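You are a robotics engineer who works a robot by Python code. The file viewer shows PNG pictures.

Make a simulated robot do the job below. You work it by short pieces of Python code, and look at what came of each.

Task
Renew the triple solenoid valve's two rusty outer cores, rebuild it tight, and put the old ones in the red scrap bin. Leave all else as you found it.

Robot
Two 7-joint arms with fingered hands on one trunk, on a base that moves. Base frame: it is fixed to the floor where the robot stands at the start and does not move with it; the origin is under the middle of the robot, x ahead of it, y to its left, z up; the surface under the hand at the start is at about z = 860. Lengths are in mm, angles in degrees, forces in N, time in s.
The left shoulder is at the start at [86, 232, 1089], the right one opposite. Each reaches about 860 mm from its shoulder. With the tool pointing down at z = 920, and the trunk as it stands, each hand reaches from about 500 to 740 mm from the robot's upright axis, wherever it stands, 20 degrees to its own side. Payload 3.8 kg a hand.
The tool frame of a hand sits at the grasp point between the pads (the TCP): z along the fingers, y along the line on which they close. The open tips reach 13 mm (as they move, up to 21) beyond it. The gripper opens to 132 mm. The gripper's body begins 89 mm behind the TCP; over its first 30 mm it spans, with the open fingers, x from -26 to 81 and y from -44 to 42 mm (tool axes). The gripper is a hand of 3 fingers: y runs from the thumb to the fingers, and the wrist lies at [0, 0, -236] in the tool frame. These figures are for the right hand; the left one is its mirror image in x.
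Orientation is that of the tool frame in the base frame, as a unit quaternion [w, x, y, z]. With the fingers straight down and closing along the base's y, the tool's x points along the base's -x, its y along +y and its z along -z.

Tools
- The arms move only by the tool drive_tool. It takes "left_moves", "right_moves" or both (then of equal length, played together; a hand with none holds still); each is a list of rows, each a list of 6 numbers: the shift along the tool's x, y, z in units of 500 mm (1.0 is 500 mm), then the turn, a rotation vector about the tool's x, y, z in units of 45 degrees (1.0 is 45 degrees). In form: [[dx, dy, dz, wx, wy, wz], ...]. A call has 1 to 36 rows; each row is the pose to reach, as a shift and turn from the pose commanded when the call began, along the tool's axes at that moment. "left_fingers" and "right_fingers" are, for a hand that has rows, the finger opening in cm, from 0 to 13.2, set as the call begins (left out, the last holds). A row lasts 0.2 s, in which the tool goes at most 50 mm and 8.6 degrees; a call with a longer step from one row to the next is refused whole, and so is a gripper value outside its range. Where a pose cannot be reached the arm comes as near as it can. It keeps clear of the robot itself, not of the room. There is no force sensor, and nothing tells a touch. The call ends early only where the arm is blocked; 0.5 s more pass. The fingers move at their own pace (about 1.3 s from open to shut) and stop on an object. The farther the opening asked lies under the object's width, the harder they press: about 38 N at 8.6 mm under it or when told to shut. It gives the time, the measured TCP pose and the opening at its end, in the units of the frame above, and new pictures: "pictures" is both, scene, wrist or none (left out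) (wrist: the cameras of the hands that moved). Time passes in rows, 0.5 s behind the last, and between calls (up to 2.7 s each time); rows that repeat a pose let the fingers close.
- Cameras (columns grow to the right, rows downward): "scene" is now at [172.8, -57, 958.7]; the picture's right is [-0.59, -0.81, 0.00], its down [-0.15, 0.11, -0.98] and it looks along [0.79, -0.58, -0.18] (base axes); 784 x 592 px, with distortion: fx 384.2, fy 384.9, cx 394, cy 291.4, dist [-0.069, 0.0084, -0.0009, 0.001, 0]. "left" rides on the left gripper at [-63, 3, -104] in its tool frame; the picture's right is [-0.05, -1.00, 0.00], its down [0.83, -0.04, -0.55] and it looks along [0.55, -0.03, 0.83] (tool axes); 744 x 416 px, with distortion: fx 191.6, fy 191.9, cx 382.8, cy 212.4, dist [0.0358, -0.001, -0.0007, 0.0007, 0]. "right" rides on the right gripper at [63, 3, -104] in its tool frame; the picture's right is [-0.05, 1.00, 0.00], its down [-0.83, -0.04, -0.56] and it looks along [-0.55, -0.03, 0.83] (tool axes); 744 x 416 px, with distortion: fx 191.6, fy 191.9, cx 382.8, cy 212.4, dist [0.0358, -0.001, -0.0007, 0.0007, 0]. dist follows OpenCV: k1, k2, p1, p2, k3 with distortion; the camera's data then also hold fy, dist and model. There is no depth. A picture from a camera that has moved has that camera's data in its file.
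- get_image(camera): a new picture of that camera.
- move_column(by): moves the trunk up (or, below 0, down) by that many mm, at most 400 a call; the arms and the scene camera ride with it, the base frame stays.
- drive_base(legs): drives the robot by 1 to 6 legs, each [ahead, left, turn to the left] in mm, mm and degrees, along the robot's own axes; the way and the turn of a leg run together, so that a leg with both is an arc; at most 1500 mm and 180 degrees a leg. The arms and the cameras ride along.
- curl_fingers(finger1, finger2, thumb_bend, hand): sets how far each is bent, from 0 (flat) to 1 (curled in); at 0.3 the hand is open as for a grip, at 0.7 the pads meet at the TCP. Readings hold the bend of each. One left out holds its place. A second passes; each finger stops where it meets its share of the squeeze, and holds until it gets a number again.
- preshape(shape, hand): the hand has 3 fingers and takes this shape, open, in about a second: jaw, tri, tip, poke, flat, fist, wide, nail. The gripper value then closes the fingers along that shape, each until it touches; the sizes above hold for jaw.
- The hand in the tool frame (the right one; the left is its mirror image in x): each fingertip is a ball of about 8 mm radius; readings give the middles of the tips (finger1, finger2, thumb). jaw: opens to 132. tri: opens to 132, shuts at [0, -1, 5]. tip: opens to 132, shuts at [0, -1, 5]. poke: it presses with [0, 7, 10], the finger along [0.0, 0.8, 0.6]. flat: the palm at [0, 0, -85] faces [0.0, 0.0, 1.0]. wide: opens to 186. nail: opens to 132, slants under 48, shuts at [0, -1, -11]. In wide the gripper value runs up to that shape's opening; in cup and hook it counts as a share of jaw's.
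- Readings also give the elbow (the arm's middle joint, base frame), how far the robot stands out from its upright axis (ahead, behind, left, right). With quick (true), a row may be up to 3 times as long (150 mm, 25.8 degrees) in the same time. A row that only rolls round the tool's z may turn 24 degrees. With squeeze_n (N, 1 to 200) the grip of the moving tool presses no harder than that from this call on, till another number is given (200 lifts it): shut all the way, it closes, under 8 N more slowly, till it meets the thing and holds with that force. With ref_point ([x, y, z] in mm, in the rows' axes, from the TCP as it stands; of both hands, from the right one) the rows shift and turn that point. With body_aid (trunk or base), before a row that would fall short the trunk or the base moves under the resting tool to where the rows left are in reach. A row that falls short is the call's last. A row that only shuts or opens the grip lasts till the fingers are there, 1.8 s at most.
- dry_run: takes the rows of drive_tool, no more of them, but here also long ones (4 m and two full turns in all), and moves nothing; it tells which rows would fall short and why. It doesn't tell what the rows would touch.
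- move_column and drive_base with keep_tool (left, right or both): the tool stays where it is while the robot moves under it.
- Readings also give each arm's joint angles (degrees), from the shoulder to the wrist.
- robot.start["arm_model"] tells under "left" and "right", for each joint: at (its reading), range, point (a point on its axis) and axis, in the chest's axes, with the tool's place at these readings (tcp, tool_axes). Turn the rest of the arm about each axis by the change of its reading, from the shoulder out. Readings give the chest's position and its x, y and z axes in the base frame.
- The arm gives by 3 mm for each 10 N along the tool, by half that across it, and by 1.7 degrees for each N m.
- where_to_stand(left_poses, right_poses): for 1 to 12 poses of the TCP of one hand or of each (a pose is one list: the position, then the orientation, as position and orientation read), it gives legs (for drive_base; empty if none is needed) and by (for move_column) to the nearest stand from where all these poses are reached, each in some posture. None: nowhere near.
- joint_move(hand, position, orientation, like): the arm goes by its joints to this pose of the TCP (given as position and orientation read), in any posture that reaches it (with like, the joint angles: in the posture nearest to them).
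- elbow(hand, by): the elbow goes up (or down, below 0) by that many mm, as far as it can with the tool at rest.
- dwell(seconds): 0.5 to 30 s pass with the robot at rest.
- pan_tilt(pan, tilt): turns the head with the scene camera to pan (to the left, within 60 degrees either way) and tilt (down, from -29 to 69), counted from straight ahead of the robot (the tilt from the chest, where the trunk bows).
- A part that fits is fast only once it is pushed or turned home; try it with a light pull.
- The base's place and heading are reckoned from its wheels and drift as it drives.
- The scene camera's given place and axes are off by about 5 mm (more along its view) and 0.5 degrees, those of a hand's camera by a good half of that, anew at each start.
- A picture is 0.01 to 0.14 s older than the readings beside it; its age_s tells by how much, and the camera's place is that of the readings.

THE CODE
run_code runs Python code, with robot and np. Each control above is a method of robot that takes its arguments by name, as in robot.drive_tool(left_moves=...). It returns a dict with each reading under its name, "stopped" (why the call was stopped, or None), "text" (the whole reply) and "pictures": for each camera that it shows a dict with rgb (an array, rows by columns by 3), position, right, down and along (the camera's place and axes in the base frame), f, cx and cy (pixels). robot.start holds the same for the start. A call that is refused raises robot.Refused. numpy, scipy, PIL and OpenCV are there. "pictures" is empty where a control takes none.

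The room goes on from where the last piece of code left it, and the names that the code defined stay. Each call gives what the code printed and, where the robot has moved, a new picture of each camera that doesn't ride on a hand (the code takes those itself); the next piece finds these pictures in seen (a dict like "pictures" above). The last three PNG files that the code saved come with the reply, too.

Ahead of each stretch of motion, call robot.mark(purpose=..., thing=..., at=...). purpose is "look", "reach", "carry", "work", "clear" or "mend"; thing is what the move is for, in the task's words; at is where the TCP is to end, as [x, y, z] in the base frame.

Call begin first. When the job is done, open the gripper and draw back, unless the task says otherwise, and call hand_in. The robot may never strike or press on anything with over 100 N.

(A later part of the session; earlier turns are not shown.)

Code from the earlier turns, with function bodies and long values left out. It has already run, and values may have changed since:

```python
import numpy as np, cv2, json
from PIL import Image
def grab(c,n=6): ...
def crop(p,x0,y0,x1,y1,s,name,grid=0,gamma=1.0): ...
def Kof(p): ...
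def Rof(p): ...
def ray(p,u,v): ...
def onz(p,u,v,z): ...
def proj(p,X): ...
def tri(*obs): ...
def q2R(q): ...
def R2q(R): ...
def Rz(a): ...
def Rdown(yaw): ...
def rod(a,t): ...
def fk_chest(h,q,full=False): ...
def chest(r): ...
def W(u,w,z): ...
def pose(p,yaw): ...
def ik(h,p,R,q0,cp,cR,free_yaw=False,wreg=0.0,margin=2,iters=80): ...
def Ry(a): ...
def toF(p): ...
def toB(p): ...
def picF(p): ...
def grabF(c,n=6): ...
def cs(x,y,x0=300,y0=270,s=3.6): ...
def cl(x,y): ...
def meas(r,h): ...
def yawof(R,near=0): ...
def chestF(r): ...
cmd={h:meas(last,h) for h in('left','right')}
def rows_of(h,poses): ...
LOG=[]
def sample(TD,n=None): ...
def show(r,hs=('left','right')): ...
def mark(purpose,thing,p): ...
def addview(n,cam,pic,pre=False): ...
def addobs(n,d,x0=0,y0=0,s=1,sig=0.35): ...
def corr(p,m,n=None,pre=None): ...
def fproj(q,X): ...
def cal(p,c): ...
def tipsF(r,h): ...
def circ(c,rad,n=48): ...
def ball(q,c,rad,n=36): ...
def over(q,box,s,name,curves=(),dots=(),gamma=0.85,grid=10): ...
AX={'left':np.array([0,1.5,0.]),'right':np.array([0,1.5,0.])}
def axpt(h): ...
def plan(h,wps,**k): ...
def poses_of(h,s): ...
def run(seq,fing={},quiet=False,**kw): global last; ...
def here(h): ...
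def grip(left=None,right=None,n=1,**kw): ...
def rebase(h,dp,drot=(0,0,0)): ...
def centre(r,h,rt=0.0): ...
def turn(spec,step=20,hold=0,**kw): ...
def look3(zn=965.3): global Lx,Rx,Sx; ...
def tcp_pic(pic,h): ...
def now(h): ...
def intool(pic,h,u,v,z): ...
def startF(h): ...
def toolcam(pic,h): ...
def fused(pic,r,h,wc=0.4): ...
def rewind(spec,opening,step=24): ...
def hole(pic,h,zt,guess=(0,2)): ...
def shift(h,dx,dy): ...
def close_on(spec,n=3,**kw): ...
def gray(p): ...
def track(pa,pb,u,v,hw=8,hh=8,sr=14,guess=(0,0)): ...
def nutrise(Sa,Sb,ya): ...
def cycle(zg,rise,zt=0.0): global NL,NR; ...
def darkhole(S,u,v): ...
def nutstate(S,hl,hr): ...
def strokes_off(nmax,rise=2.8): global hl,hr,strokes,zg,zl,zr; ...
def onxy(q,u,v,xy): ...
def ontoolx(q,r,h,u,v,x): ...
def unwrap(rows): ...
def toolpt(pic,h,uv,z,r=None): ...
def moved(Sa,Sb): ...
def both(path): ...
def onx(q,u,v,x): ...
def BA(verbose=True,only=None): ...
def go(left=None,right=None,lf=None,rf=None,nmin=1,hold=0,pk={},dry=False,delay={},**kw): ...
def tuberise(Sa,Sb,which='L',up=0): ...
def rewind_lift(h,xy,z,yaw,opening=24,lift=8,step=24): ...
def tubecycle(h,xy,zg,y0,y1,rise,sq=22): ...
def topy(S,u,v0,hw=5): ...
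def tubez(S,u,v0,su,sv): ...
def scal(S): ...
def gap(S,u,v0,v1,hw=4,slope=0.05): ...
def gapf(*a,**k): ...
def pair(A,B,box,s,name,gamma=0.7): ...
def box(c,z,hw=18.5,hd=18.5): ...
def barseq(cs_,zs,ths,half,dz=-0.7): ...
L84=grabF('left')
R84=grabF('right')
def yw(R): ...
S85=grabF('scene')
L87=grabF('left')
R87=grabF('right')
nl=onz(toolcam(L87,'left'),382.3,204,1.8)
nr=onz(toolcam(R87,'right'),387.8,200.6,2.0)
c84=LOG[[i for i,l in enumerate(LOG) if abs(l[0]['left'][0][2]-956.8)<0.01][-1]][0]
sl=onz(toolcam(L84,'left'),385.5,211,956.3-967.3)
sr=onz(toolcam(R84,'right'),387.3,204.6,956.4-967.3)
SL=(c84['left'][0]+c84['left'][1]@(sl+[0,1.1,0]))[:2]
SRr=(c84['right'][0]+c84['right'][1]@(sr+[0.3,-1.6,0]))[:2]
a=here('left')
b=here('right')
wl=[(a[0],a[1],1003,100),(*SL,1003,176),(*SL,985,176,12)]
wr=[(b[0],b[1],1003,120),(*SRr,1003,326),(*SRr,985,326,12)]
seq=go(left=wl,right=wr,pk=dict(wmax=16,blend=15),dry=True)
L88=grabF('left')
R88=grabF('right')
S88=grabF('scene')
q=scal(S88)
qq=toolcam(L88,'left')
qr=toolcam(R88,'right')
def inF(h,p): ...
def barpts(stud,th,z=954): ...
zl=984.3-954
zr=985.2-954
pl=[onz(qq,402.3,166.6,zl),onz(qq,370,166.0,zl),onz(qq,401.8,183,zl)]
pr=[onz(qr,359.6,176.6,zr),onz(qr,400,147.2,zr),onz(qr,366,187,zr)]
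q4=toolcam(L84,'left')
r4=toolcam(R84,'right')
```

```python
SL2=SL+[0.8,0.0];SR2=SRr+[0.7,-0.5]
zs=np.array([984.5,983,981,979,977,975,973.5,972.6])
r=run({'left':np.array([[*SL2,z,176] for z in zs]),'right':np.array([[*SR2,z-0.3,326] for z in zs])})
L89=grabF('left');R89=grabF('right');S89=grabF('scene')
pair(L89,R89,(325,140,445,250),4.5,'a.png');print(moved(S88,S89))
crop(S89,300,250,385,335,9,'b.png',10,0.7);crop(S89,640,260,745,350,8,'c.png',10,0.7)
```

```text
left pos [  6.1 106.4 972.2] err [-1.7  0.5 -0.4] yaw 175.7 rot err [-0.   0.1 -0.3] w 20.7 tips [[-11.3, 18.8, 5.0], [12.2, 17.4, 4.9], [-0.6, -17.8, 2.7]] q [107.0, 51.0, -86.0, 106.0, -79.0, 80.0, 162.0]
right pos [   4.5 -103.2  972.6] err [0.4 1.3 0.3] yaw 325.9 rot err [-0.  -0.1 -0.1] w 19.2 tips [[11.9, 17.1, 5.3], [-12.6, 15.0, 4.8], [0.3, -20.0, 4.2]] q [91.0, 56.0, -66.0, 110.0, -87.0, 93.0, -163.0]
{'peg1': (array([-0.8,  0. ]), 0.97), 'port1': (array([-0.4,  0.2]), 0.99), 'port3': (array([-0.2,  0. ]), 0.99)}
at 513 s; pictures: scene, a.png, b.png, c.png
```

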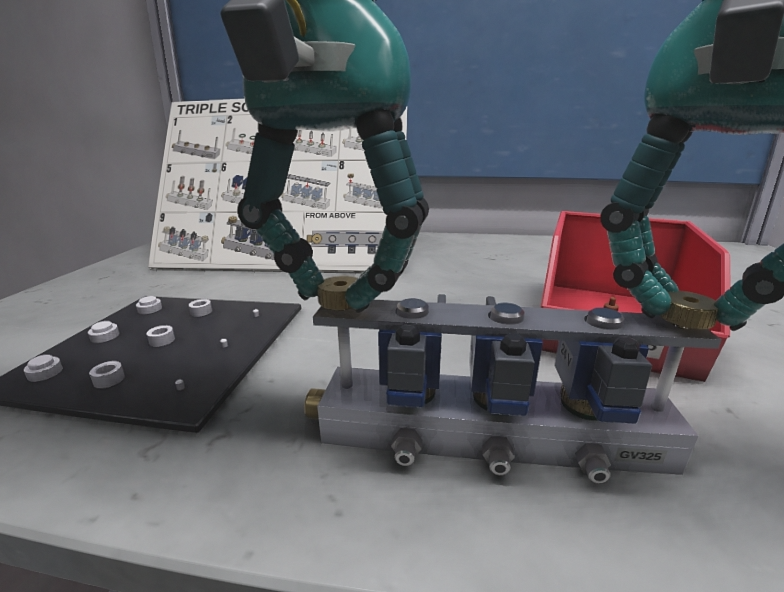

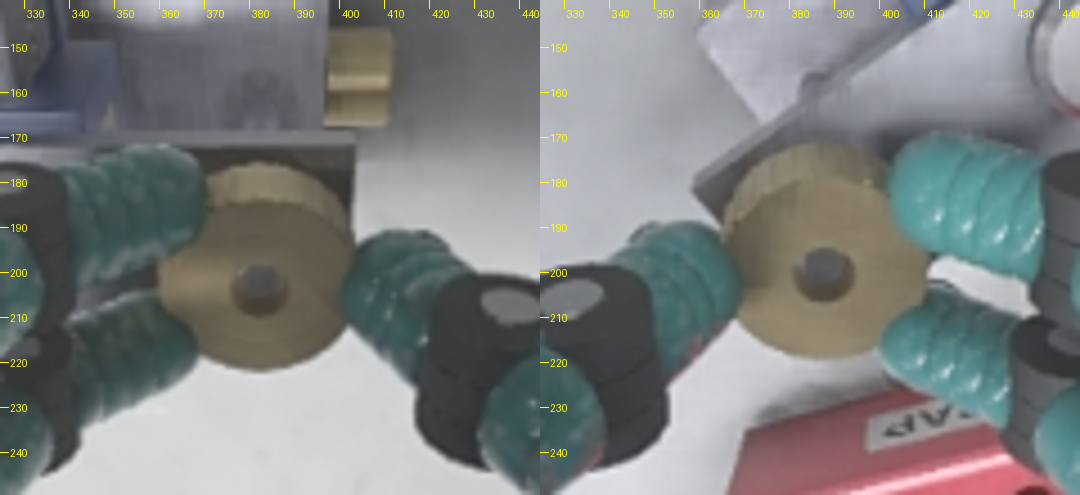

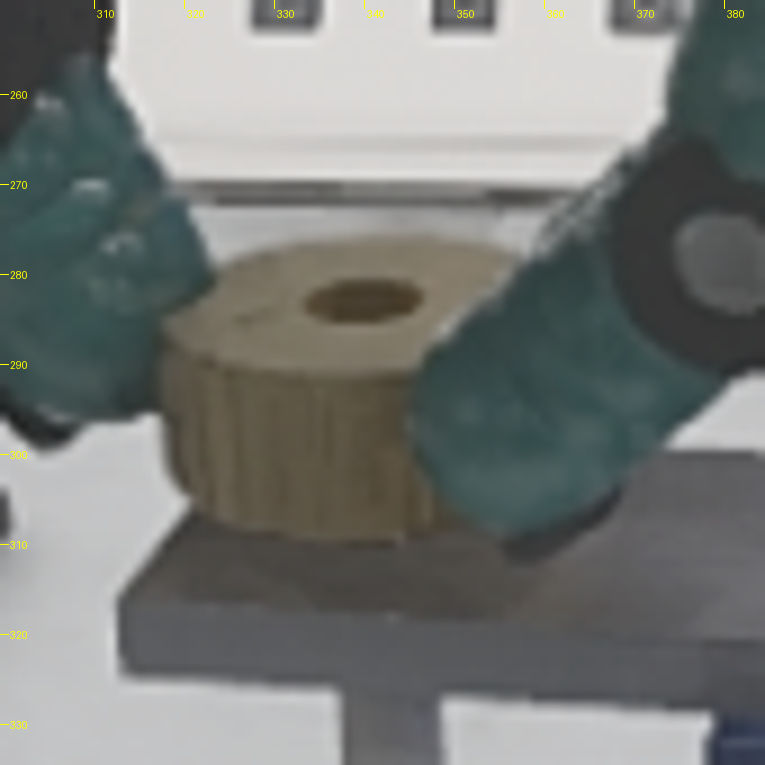

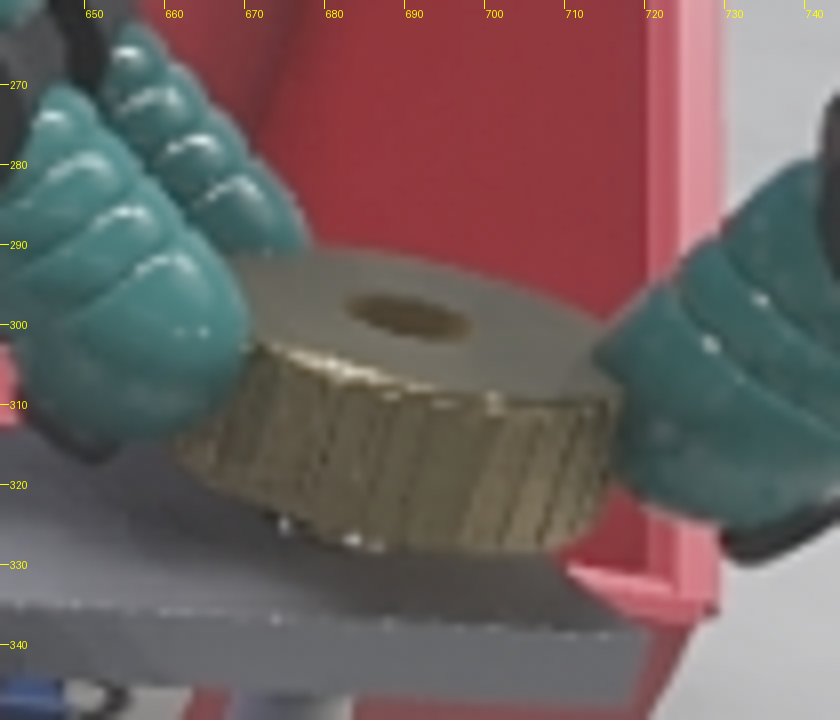

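```python
mark('work','screw the two thumb nuts down',[*SL2,970.6])
def nuttop(S):
    q=scal(S);return q
r=turn({'left':(SL2,970.5,-152),'right':(SR2,970.3,-2)},step=22,quick=True,squeeze_n=20)
print(centre(r,'left',0.5),centre(r,'right',0.5))
L90=grabF('left');R90=grabF('right');S90=grabF('scene')
pair(L90,R90,(335,160,435,240),5.5,'a.png');print(moved(S88,S90))
pair(S89,S90,(305,260,380,330),7,'b.png');pair(S89,S90,(650,275,735,350),6,'c.png')
```

```text
left pos [  6.3 106.  971.1] err [-0.2  0.6  0.6] yaw -152.3 rot err [ 0.1  0.  -0.3] w 20.2 tips [[-12.3, 17.1, 4.7], [12.2, 17.4, 4.9], [-0.7, -17.1, 4.5]] q [97.0, 49.0, -72.0, 107.0, -86.0, 90.0, -164.0]
right pos [   5.5 -104.1  970.9] err [1.1 0.5 0.6] yaw -2.1 rot err [ 0.2  0.3 -0.1] w 19.8 tips [[11.8, 16.2, 5.2], [-12.6, 15.0, 4.8], [0.0, -18.5, 3.0]] q [96.0, 58.0, -74.0, 110.0, -84.0, 87.0, 165.0]
(array([0.1, 2.5, 4.7]), array([  7.6, 103.8, 966.4]), np.float64(19.2)) (array([0.3, 1. , 4.3]), array([   5.2, -103. ,  966.6]), np.float64(19.0))
{'peg1': (array([-0.2,  0. ]), 0.99), 'port1': (array([0.2, 0.2]), 0.99), 'port3': (array([0.2, 0. ]), 0.99)}
at 516 s; pictures: scene, a.png, b.png, c.png
```

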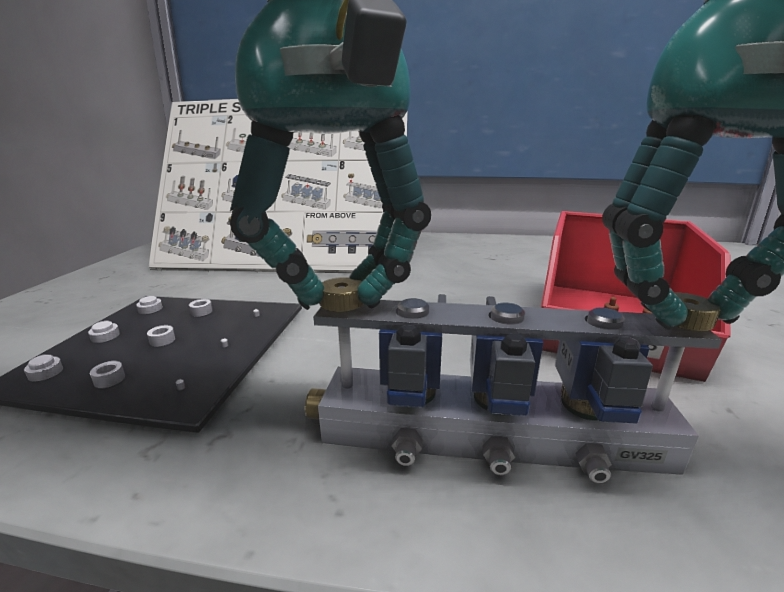

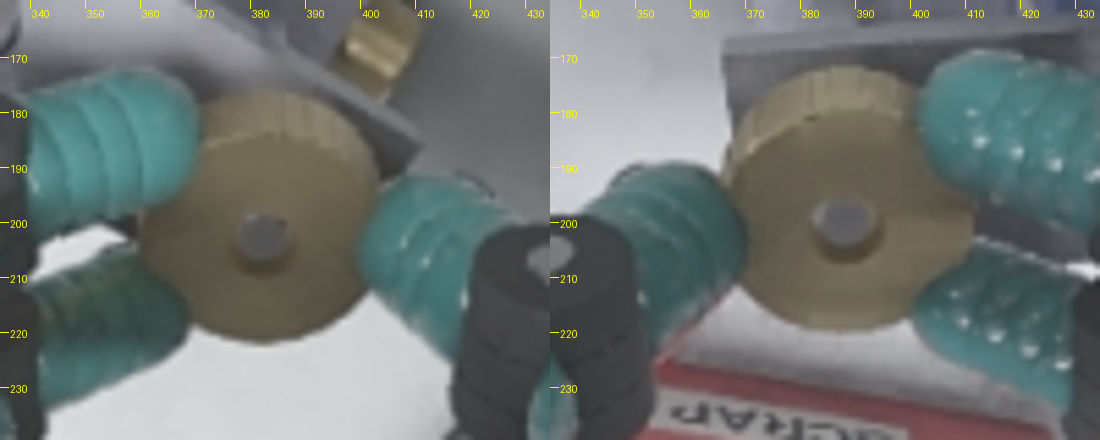

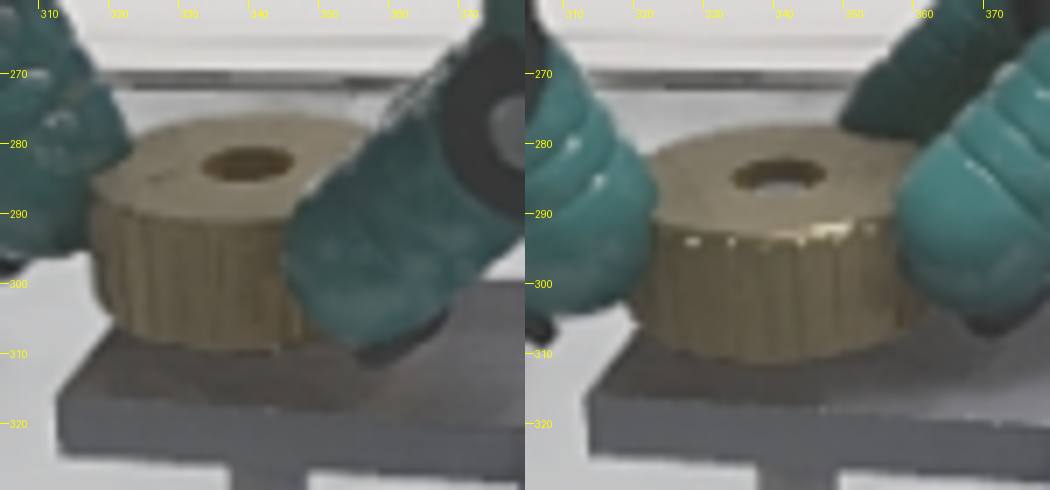

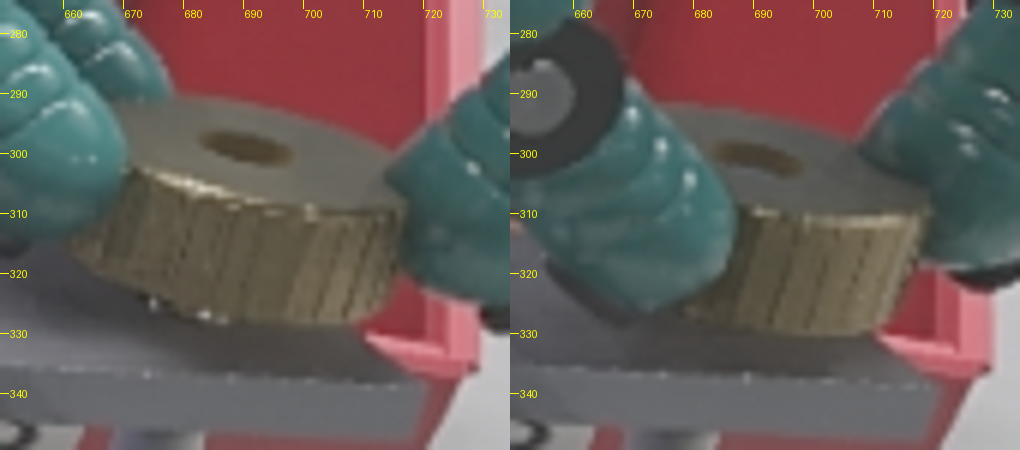

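```python
AX['right']=np.array([0,1.8,0.]);AX['left']=np.array([0.1,2.5,0.])
SL3=np.array([8.1,103.2]);SR3=np.array([4.1,-103.9])
def nutcycle(zg,dz=-1.15,sq=22,y1=(-152,-2)):
    rewind({'left':(SL3,zg,176),'right':(SR3,zg,326)},37)
    r=close_on({'left':(SL3,zg),'right':(SR3,zg)},n=2,squeeze_n=sq,quiet=True);print(centre(r,'left',0.5),centre(r,'right',0.5))
    r=turn({'left':(SL3,zg+dz,y1[0]),'right':(SR3,zg+dz,y1[1])},step=22,quick=True);print(centre(r,'left',0.5),centre(r,'right',0.5))
nutcycle(970.6)
S91=grabF('scene');print(moved(S88,S91))
nutcycle(969.7)
L92=grabF('left');R92=grabF('right');S92=grabF('scene')
pair(L92,R92,(335,160,435,240),5.5,'a.png');print(moved(S88,S92))
pair(S91,S92,(305,260,380,330),7,'b.png');pair(S91,S92,(650,275,735,350),6,'c.png')
```

```text
left pos [  6.4 106.2 968.3] err [-1.8  0.5 -2.3] yaw 176.1 rot err [0.2 0.1 0.1] w 37.3 tips [[-12.9, 27.0, 5.0], [11.4, 26.0, 5.0], [0.1, -27.5, 4.6]] q [107.0, 51.0, -86.0, 107.0, -79.0, 80.0, 163.0]
right pos [   3.4 -104.4  971.4] err [0.3 1.  0.8] yaw 326.0 rot err [ 0.1 -0.   0. ] w 37.5 tips [[11.1, 27.1, 6.7], [-12.0, 26.7, 5.5], [-0.1, -26.8, 3.8]] q [91.0, 57.0, -67.0, 111.0, -87.0, 92.0, -163.0]
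(array([0.7, 1.1, 4.7]), array([  6.9, 104.9, 963.2]), np.float64(20.2)) (array([0.2, 1.2, 4.7]), array([   3.6, -103.4,  966.3]), np.float64(19.2))
left pos [  6.  106.9 968.3] err [-0.8  1.5 -1.2] yaw -152.1 rot err [ 0.  -0.1 -0.1] w 20.5 tips [[-12.0, 16.8, 4.6], [12.0, 17.9, 5.9], [0.1, -17.7, 3.3]] q [96.0, 49.0, -72.0, 107.0, -86.0, 90.0, -164.0]
right pos [   3.4 -104.8  969.2] err [-0.6  0.9 -0.3] yaw -1.9 rot err [0.2 0.3 0.1] w 18.9 tips [[11.4, 16.8, 5.2], [-11.7, 16.3, 5.5], [-0.2, -18.5, 4.1]] q [97.0, 58.0, -75.0, 111.0, -84.0, 86.0, 164.0]
(array([0.7, 2.2, 4.6]), array([  7.6, 105.3, 963.7]), np.float64(19.4)) (array([0.2, 1.2, 4.9]), array([   3.3, -103.6,  964.3]), np.float64(19.2))
{'peg1': (array([-0.4, -1.2]), 0.99), 'port1': (array([ 0. , -1.4]), 0.98), 'port3': (array([ 0.4, -1.6]), 0.98)}
left pos [  5.5 106.3 970. ] err [-2.6  0.6  0.3] yaw 175.9 rot err [ 0.2  0.  -0.1] w 37.6 tips [[-11.3, 27.3, 5.6], [12.1, 27.2, 4.5], [-0.3, -26.6, 3.6]] q [107.0, 51.0, -86.0, 106.0, -79.0, 79.0, 163.0]
right pos [   2.4 -105.   968.8] err [-0.6  0.4 -0.9] yaw 326.0 rot err [0.1 0.1 0. ] w 36.0 tips [[12.2, 27.3, 6.0], [-12.0, 27.1, 4.7], [0.8, -26.6, 4.1]] q [91.0, 57.0, -67.0, 111.0, -87.0, 92.0, -163.0]
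(array([1. , 1.6, 4.2]), array([  8.2, 104.8, 965.5]), np.float64(19.5)) (array([-0.6,  2. ,  4.4]), array([   4.6, -103.3,  964.6]), np.float64(19.4))
left pos [  5.7 105.1 967.9] err [-1.1 -0.2 -0.7] yaw -152.1 rot err [ 0.2 -0.1 -0.1] w 21.1 tips [[-12.3, 17.5, 5.0], [11.7, 18.0, 5.1], [0.3, -18.4, 2.9]] q [96.0, 49.0, -72.0, 107.0, -86.0, 89.0, -164.0]
right pos [   4.7 -104.8  967.6] err [ 0.7  0.9 -1. ] yaw -2.1 rot err [-0.   0.2 -0.1] w 19.2 tips [[11.7, 17.0, 5.1], [-12.8, 17.1, 5.0], [0.0, -17.9, 3.1]] q [97.0, 58.0, -75.0, 110.0, -84.0, 86.0, 165.0]
(array([0. , 1.9, 4.3]), array([  6.7, 103.4, 963.6]), np.float64(19.8)) (array([-0.6,  2. ,  4.4]), array([   5.4, -102.9,  963.2]), np.float64(19.4))
{'peg1': (array([-0.6, -0.2]), 0.97), 'port1': (array([-0.2, -0.2]), 0.98), 'port3': (array([-0.2, -0.4]), 0.99)}
at 536 s; pictures: scene, a.png, b.png, c.png
```

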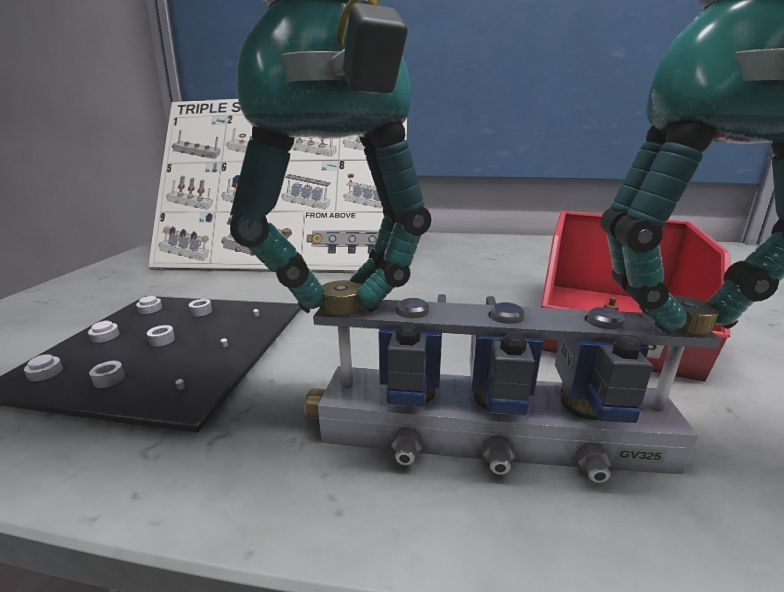

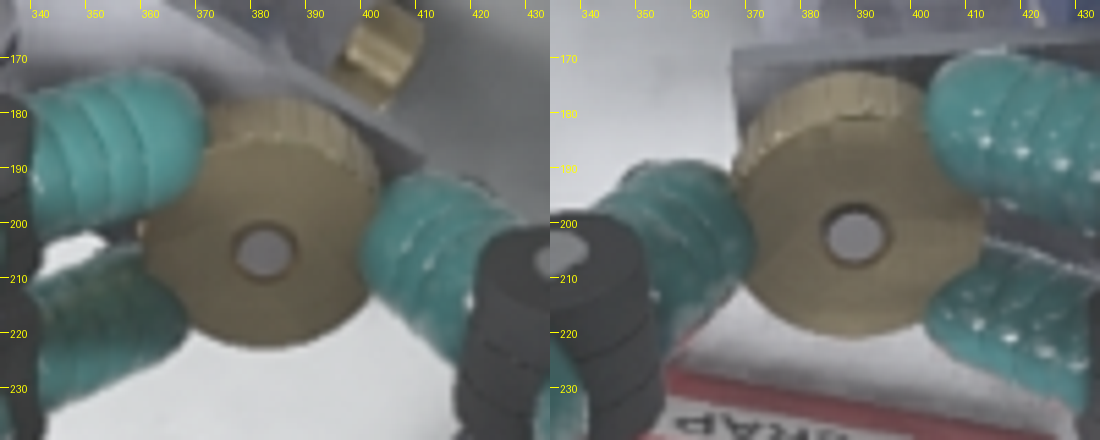

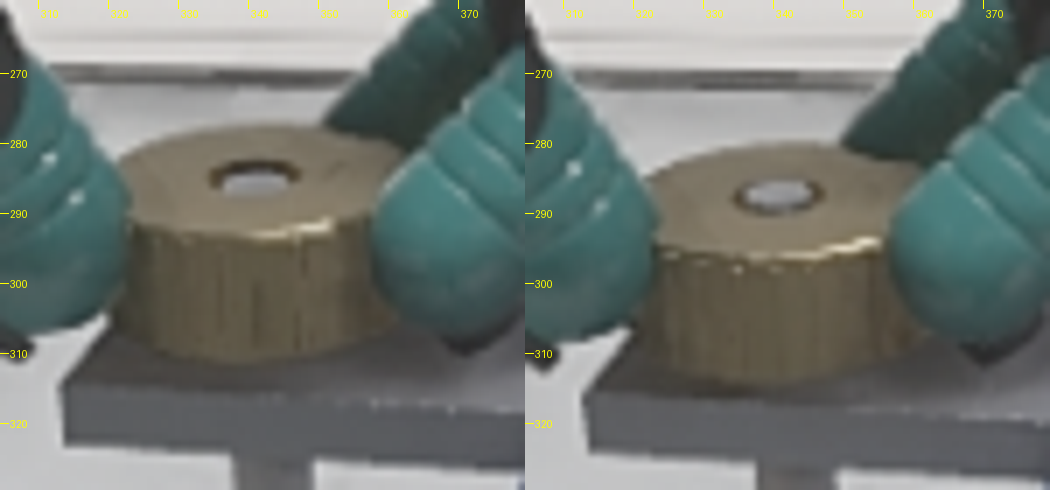

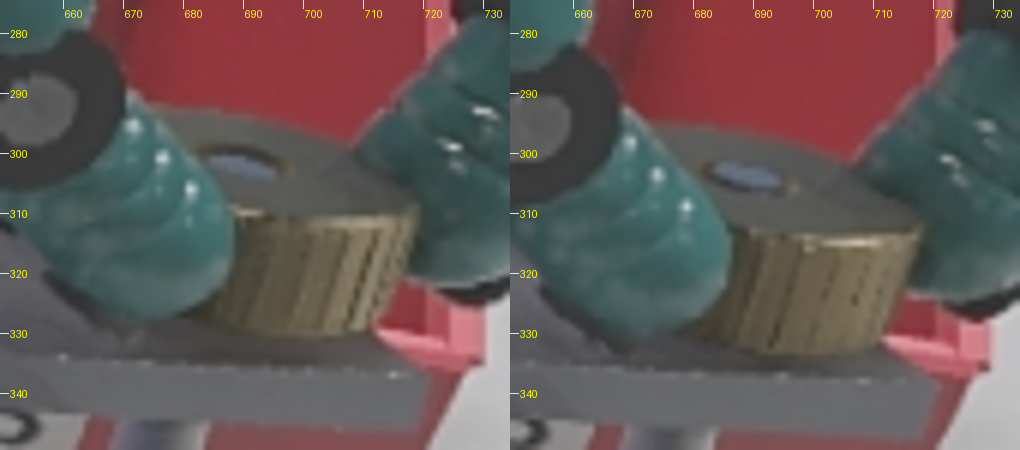

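```python
nutcycle(969.2,-1.1)
S93=grabF('scene');print(moved(S88,S93))
rewind({'left':(SL3,968.5,176),'right':(SR3,968.4,326)},37)
r=close_on({'left':(SL3,968.5),'right':(SR3,968.4)},n=2,squeeze_n=38);print(centre(r,'left',0.5),centre(r,'right',0.5))
L94=grabF('left');R94=grabF('right');S94=grabF('scene')
pair(L94,R94,(335,160,435,240),5.5,'a.png');print(moved(S88,S94))
pair(S93,S94,(305,260,380,330),7,'b.png');pair(S93,S94,(650,275,735,350),6,'c.png')
```

```text
left pos [  7.  107.  968.6] err [-1.2  1.3 -0.6] yaw 175.9 rot err [ 0.1  0.1 -0.1] w 37.1 tips [[-13.0, 26.5, 4.9], [12.2, 26.5, 4.8], [0.5, -27.2, 3.7]] q [106.0, 51.0, -85.0, 106.0, -80.0, 80.0, 162.0]
right pos [   3.9 -102.8  970. ] err [0.8 2.6 0.8] yaw 325.9 rot err [ 0.1  0.1 -0.1] w 35.4 tips [[12.3, 25.9, 6.7], [-11.5, 25.5, 5.4], [-0.9, -27.5, 3.9]] q [90.0, 56.0, -66.0, 110.0, -87.0, 92.0, -163.0]
(array([1.4, 1.7, 4. ]), array([  8.1, 104.8, 964.2]), np.float64(19.7)) (array([-0.3,  2.1,  4.6]), array([   4.2, -103. ,  964.8]), np.float64(19.4))
left pos [  5.9 106.2 967.5] err [-1.   0.9 -0.6] yaw -152.0 rot err [-0.   0.1  0. ] w 19.7 tips [[-11.3, 16.5, 5.1], [11.9, 16.9, 5.4], [0.2, -18.4, 2.9]] q [96.0, 49.0, -72.0, 107.0, -86.0, 89.0, -164.0]
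right pos [   5.5 -104.9  967.8] err [ 1.4  0.8 -0.3] yaw -2.2 rot err [ 0.1  0.  -0.2] w 20.2 tips [[12.1, 17.1, 4.8], [-12.2, 17.9, 3.4], [-0.5, -17.8, 3.9]] q [96.0, 58.0, -75.0, 111.0, -84.0, 86.0, 165.0]
(array([0.6, 1.3, 4.5]), array([  7. , 105.3, 963. ]), np.float64(19.2)) (array([-0.6,  2.2,  4. ]), array([   6.1, -102.7,  963.8]), np.float64(19.5))
{'peg1': (array([-0.4, -0.6]), 0.98), 'port1': (array([-0.6, -1. ]), 0.99), 'port3': (array([-0.8, -1. ]), 0.98)}
left pos [  6.7 106.6 967. ] err [-1.5  0.9 -1.5] yaw 176.2 rot err [0.1 0.1 0.2] w 38.6 tips [[-12.5, 27.0, 4.0], [12.5, 27.0, 5.0], [-0.4, -27.0, 3.8]] q [106.0, 51.0, -86.0, 106.0, -80.0, 79.0, 163.0]
right pos [   4.4 -104.6  968.2] err [ 1.3  0.8 -0.2] yaw 326.2 rot err [0.  0.1 0.2] w 36.4 tips [[11.7, 26.3, 5.4], [-12.4, 25.7, 5.3], [0.2, -28.0, 4.1]] q [91.0, 56.0, -67.0, 110.0, -87.0, 92.0, -163.0]
left pos [  7.8 106.3 966.3] err [-0.4  0.6 -2.2] yaw 176.0 rot err [-0.   0.1  0. ] w 21.2 tips [[-12.2, 17.1, 4.0], [11.9, 17.1, 4.8], [0.1, -17.4, 3.8]] q [106.0, 51.0, -86.0, 106.0, -80.0, 79.0, 163.0]
right pos [   3.8 -105.1  967.1] err [ 0.7  0.3 -1.3] yaw 326.0 rot err [0.1 0.1 0. ] w 20.4 tips [[11.6, 16.4, 5.5], [-11.2, 16.0, 3.4], [-0.4, -17.8, 2.8]] q [91.0, 57.0, -67.0, 111.0, -87.0, 92.0, -163.0]
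(array([-0.2,  2.2,  4.2]), array([  7.4, 104.1, 962.1]), np.float64(19.1)) (array([0.5, 1.4, 3.9]), array([   4.2, -103.7,  963.2]), np.float64(18.7))
{'peg1': (array([-0.2,  0. ]), 0.99), 'port1': (array([ 0.2, -0.2]), 0.99), 'port3': (array([ 0. , -0.4]), 0.98)}
at 554 s; pictures: scene, a.png, b.png, c.png
```

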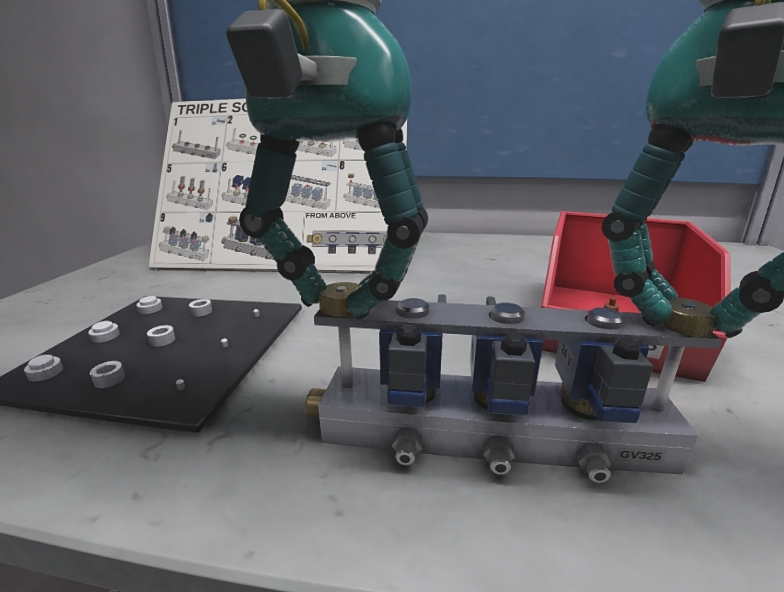

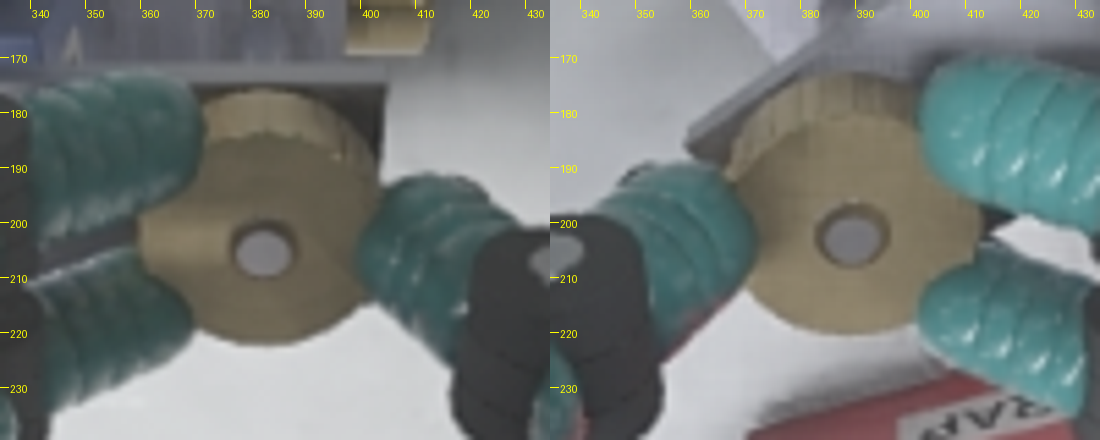

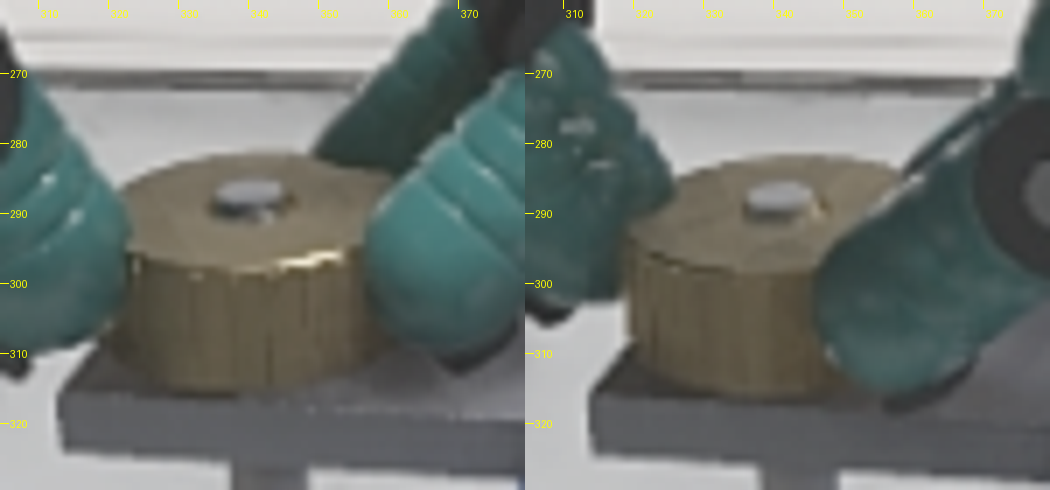

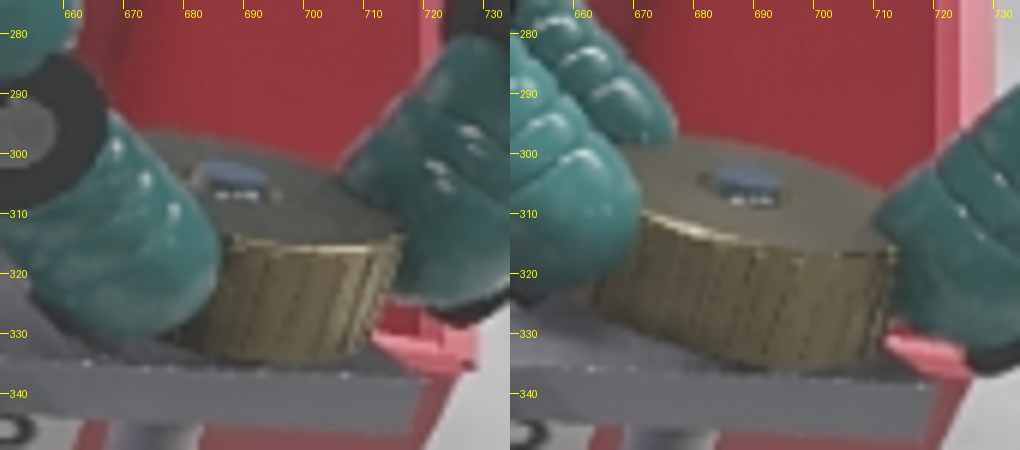

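```python
mark('work','tighten the two thumb nuts',[*SL3,968])
r=turn({'left':(SL3,968.2,56),'right':(SR3,968.1,206)},step=16,quick=True);print(centre(r,'left',0.5),centre(r,'right',0.5))
L95=grabF('left');R95=grabF('right');S95=grabF('scene')
pair(L95,R95,(335,160,435,240),5.5,'a.png');print(moved(S88,S95))
pair(S94,S95,(305,260,380,330),7,'b.png');pair(S94,S95,(650,275,735,350),6,'c.png')
```

```text
left pos [ 10.6 104.  967.1] err [ 0.3  2.2 -1.1] yaw 56.1 rot err [0.4 0.4 0.1] w 21.4 tips [[-12.2, 17.1, 4.0], [11.9, 17.1, 4.8], [0.1, -17.4, 3.8]] q [102.0, 50.0, -79.0, 105.0, -82.0, 84.0, 43.0]
right pos [   3.8 -102.   966.8] err [ 0.5  0.3 -1.3] yaw 206.2 rot err [-0.2 -0.2  0.2] w 20.4 tips [[11.6, 16.4, 5.5], [-11.2, 16.0, 3.4], [-0.4, -17.8, 2.8]] q [92.0, 56.0, -69.0, 111.0, -87.0, 90.0, -42.0]
(array([-0.2,  2.2,  4.2]), array([  8.8, 105.4, 962.9]), np.float64(19.1)) (array([0.5, 1.4, 3.9]), array([   4.8, -103. ,  962.9]), np.float64(18.7))
{'peg1': (array([-0.4, -0.2]), 0.99), 'port1': (array([ 0. , -0.4]), 0.98), 'port3': (array([ 0.2, -0.6]), 0.99)}
at 557 s; pictures: scene, a.png, b.png, c.png
```

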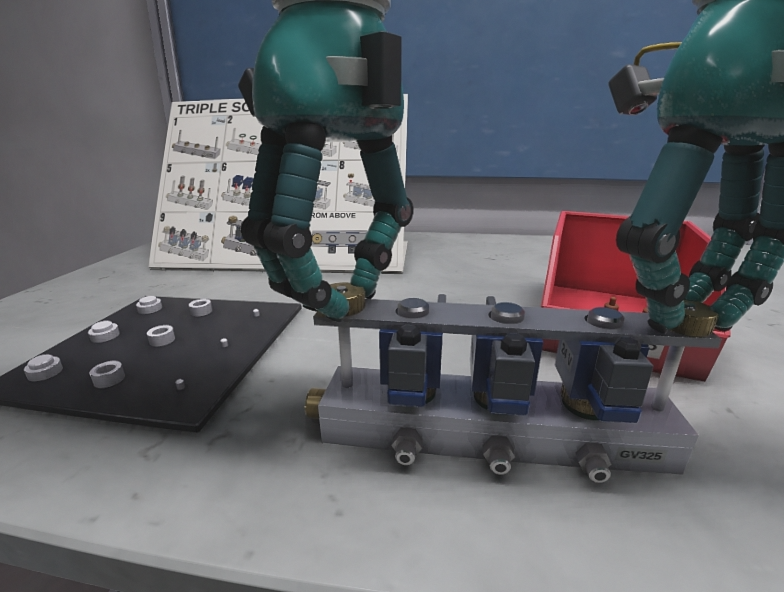

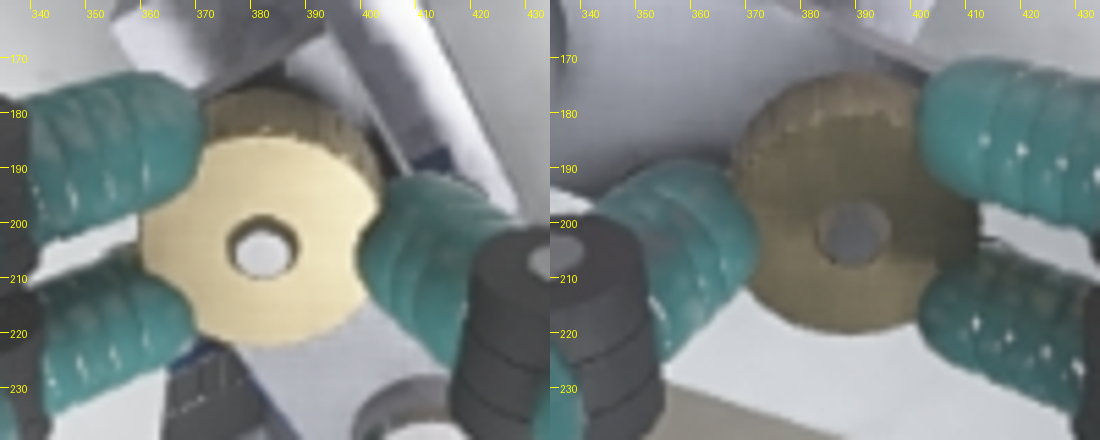

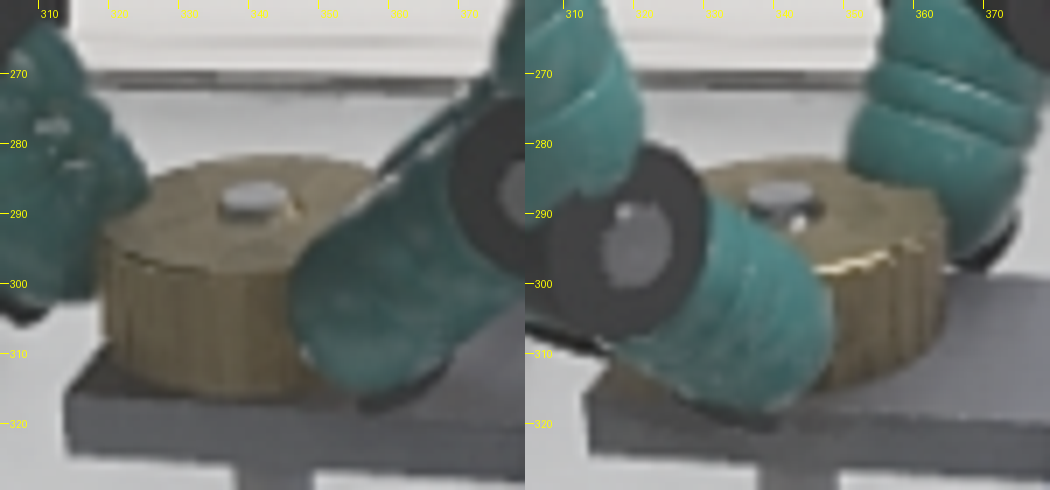

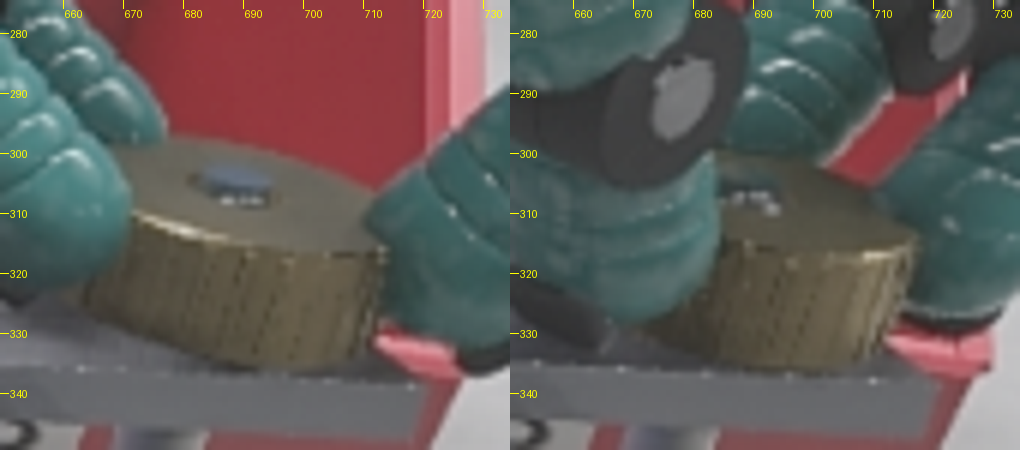

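```python
r=turn({'left':(SL3,968.1,1),'right':(SR3,968.0,151)},step=10,quick=True);print(centre(r,'left',0.5),centre(r,'right',0.5))
L96=grabF('left');R96=grabF('right');S96=grabF('scene')
pair(L96,R96,(335,160,435,240),5.5,'a.png');print(moved(S88,S96))
pair(S95,S96,(305,260,380,330),7,'b.png');pair(S95,S96,(650,275,735,350),6,'c.png')
```

```text
left pos [  7.4 101.7 967. ] err [-0.8  1.  -1.1] yaw 1.1 rot err [0.3 0.3 0.1] w 19.6 tips [[-12.5, 14.9, 3.6], [12.0, 14.6, 4.0], [-0.4, -14.7, 1.9]] q [100.0, 49.0, -78.0, 106.0, -83.0, 86.0, -11.0]
right pos [   6.8 -100.6  967.4] err [ 1.8  1.7 -0.6] yaw 151.0 rot err [-0.2  0.1  0. ] w 19.0 tips [[11.6, 14.9, 4.6], [-12.2, 15.9, 4.5], [0.0, -14.8, 2.4]] q [93.0, 56.0, -71.0, 110.0, -86.0, 90.0, 12.0]
(array([-0.4,  2.9,  3.2]), array([  7.8, 104.6, 963.8]), np.float64(17.1)) (array([-0.8,  2.9,  3.8]), array([   4.7, -102.8,  963.6]), np.float64(17.3))
{'peg1': (array([-0.2,  0.4]), 0.99), 'port1': (array([0. , 0.4]), 0.98), 'port3': (array([-0.2,  0.2]), 0.99)}
at 560 s; pictures: scene, a.png, b.png, c.png
```

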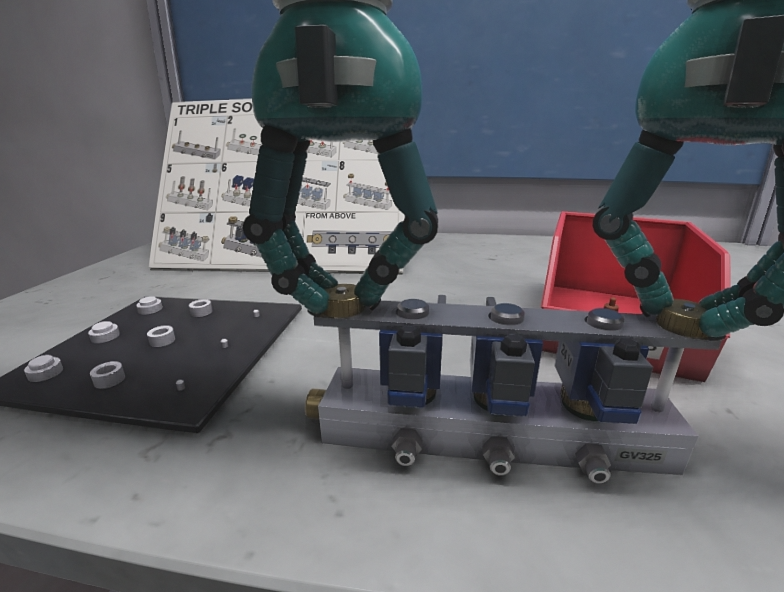

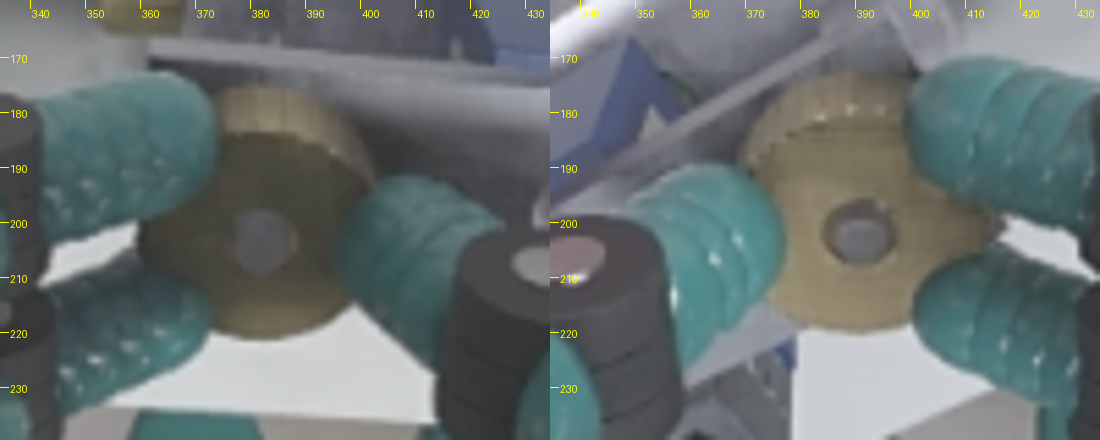

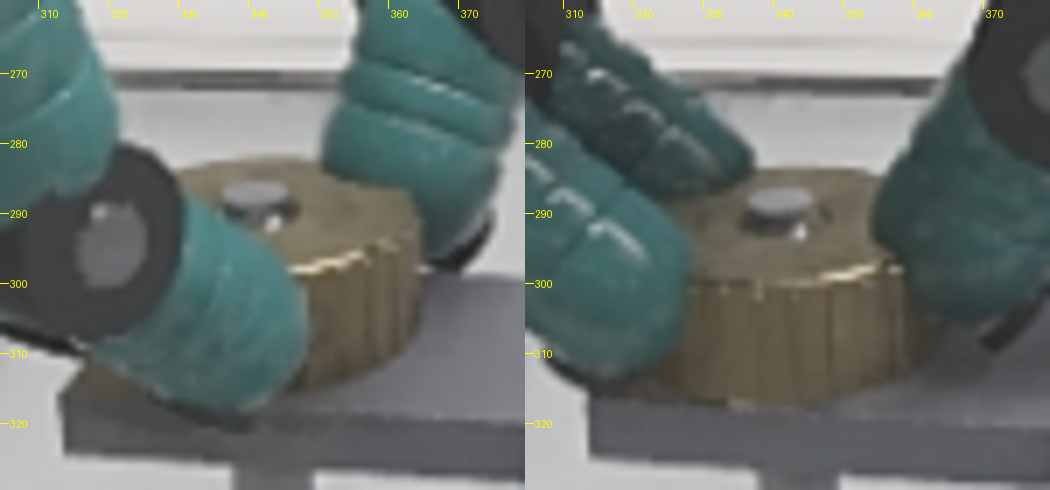

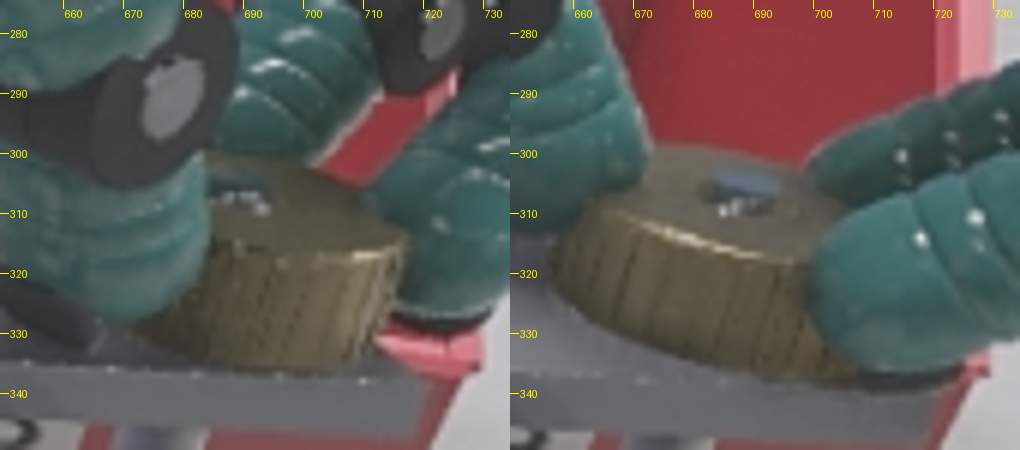

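```python
def flat(pic,h,zt,cx,cy,half=17,res=14):
    q=toolcam(pic,h);g=np.linspace(-half,half,int(2*half*res));X,Y=np.meshgrid(g,g,indexing='ij')
    P=np.c_[(X+cx).ravel(),(Y+cy).ravel(),np.full(X.size,zt)];uv=fproj(q,P).astype(np.float32)
    im=cv2.remap(gray(pic).astype(np.float32),uv[:,0].reshape(X.shape),uv[:,1].reshape(X.shape),cv2.INTER_CUBIC)
    hp=im/(cv2.GaussianBlur(im,(0,0),2.0*res)+1e-3)-1
    return np.clip(128+hp*1800,0,255).astype(np.uint8)
def many(c,n=24): return grabF(c,n)
L96=many('left');R96=many('right');S96=many('scene')
Image.fromarray(np.vstack([np.hstack([flat(p,'left',2,0.9,1.6) for p in (L94,L95,L96)]),np.hstack([flat(p,'right',2,-0.5,2.6) for p in (R94,R95,R96)])])).save('a.png')
for nm in ('S1','S2','S3','S4'): print(nm,globals()[nm]['position'])
im=[np.array(crop(globals()[nm],300,255,390,335,4,'b.png',10,0.7)) for nm in ('S1','S2','S96')]
im2=[np.array(crop(globals()[nm],650,275,740,355,4,'b.png',10,0.7)) for nm in ('S1','S2','S96')]
Image.fromarray(np.vstack([np.hstack(im),np.hstack(im2)])).save('b.png')
im=[np.array(crop(globals()[nm],340,165,430,245,4,'c.png',10,0.7)) for nm in ('L2','L3','L96')]
im2=[np.array(crop(globals()[nm],345,160,435,240,4,'c.png',10,0.7)) for nm in ('R2','R3','R96')]
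Image.fromarray(np.vstack([np.hstack(im),np.hstack(im2)])).save('c.png')
```

```text
S1 [ 322.5 -295.  1056.3]
S2 [-220.6   40.6 1055.1]
S3 [-221.    40.6 1055.4]
S4 [-221.1   40.5 1055.1]
at 560 s; pictures: a.png, b.png, c.png
```

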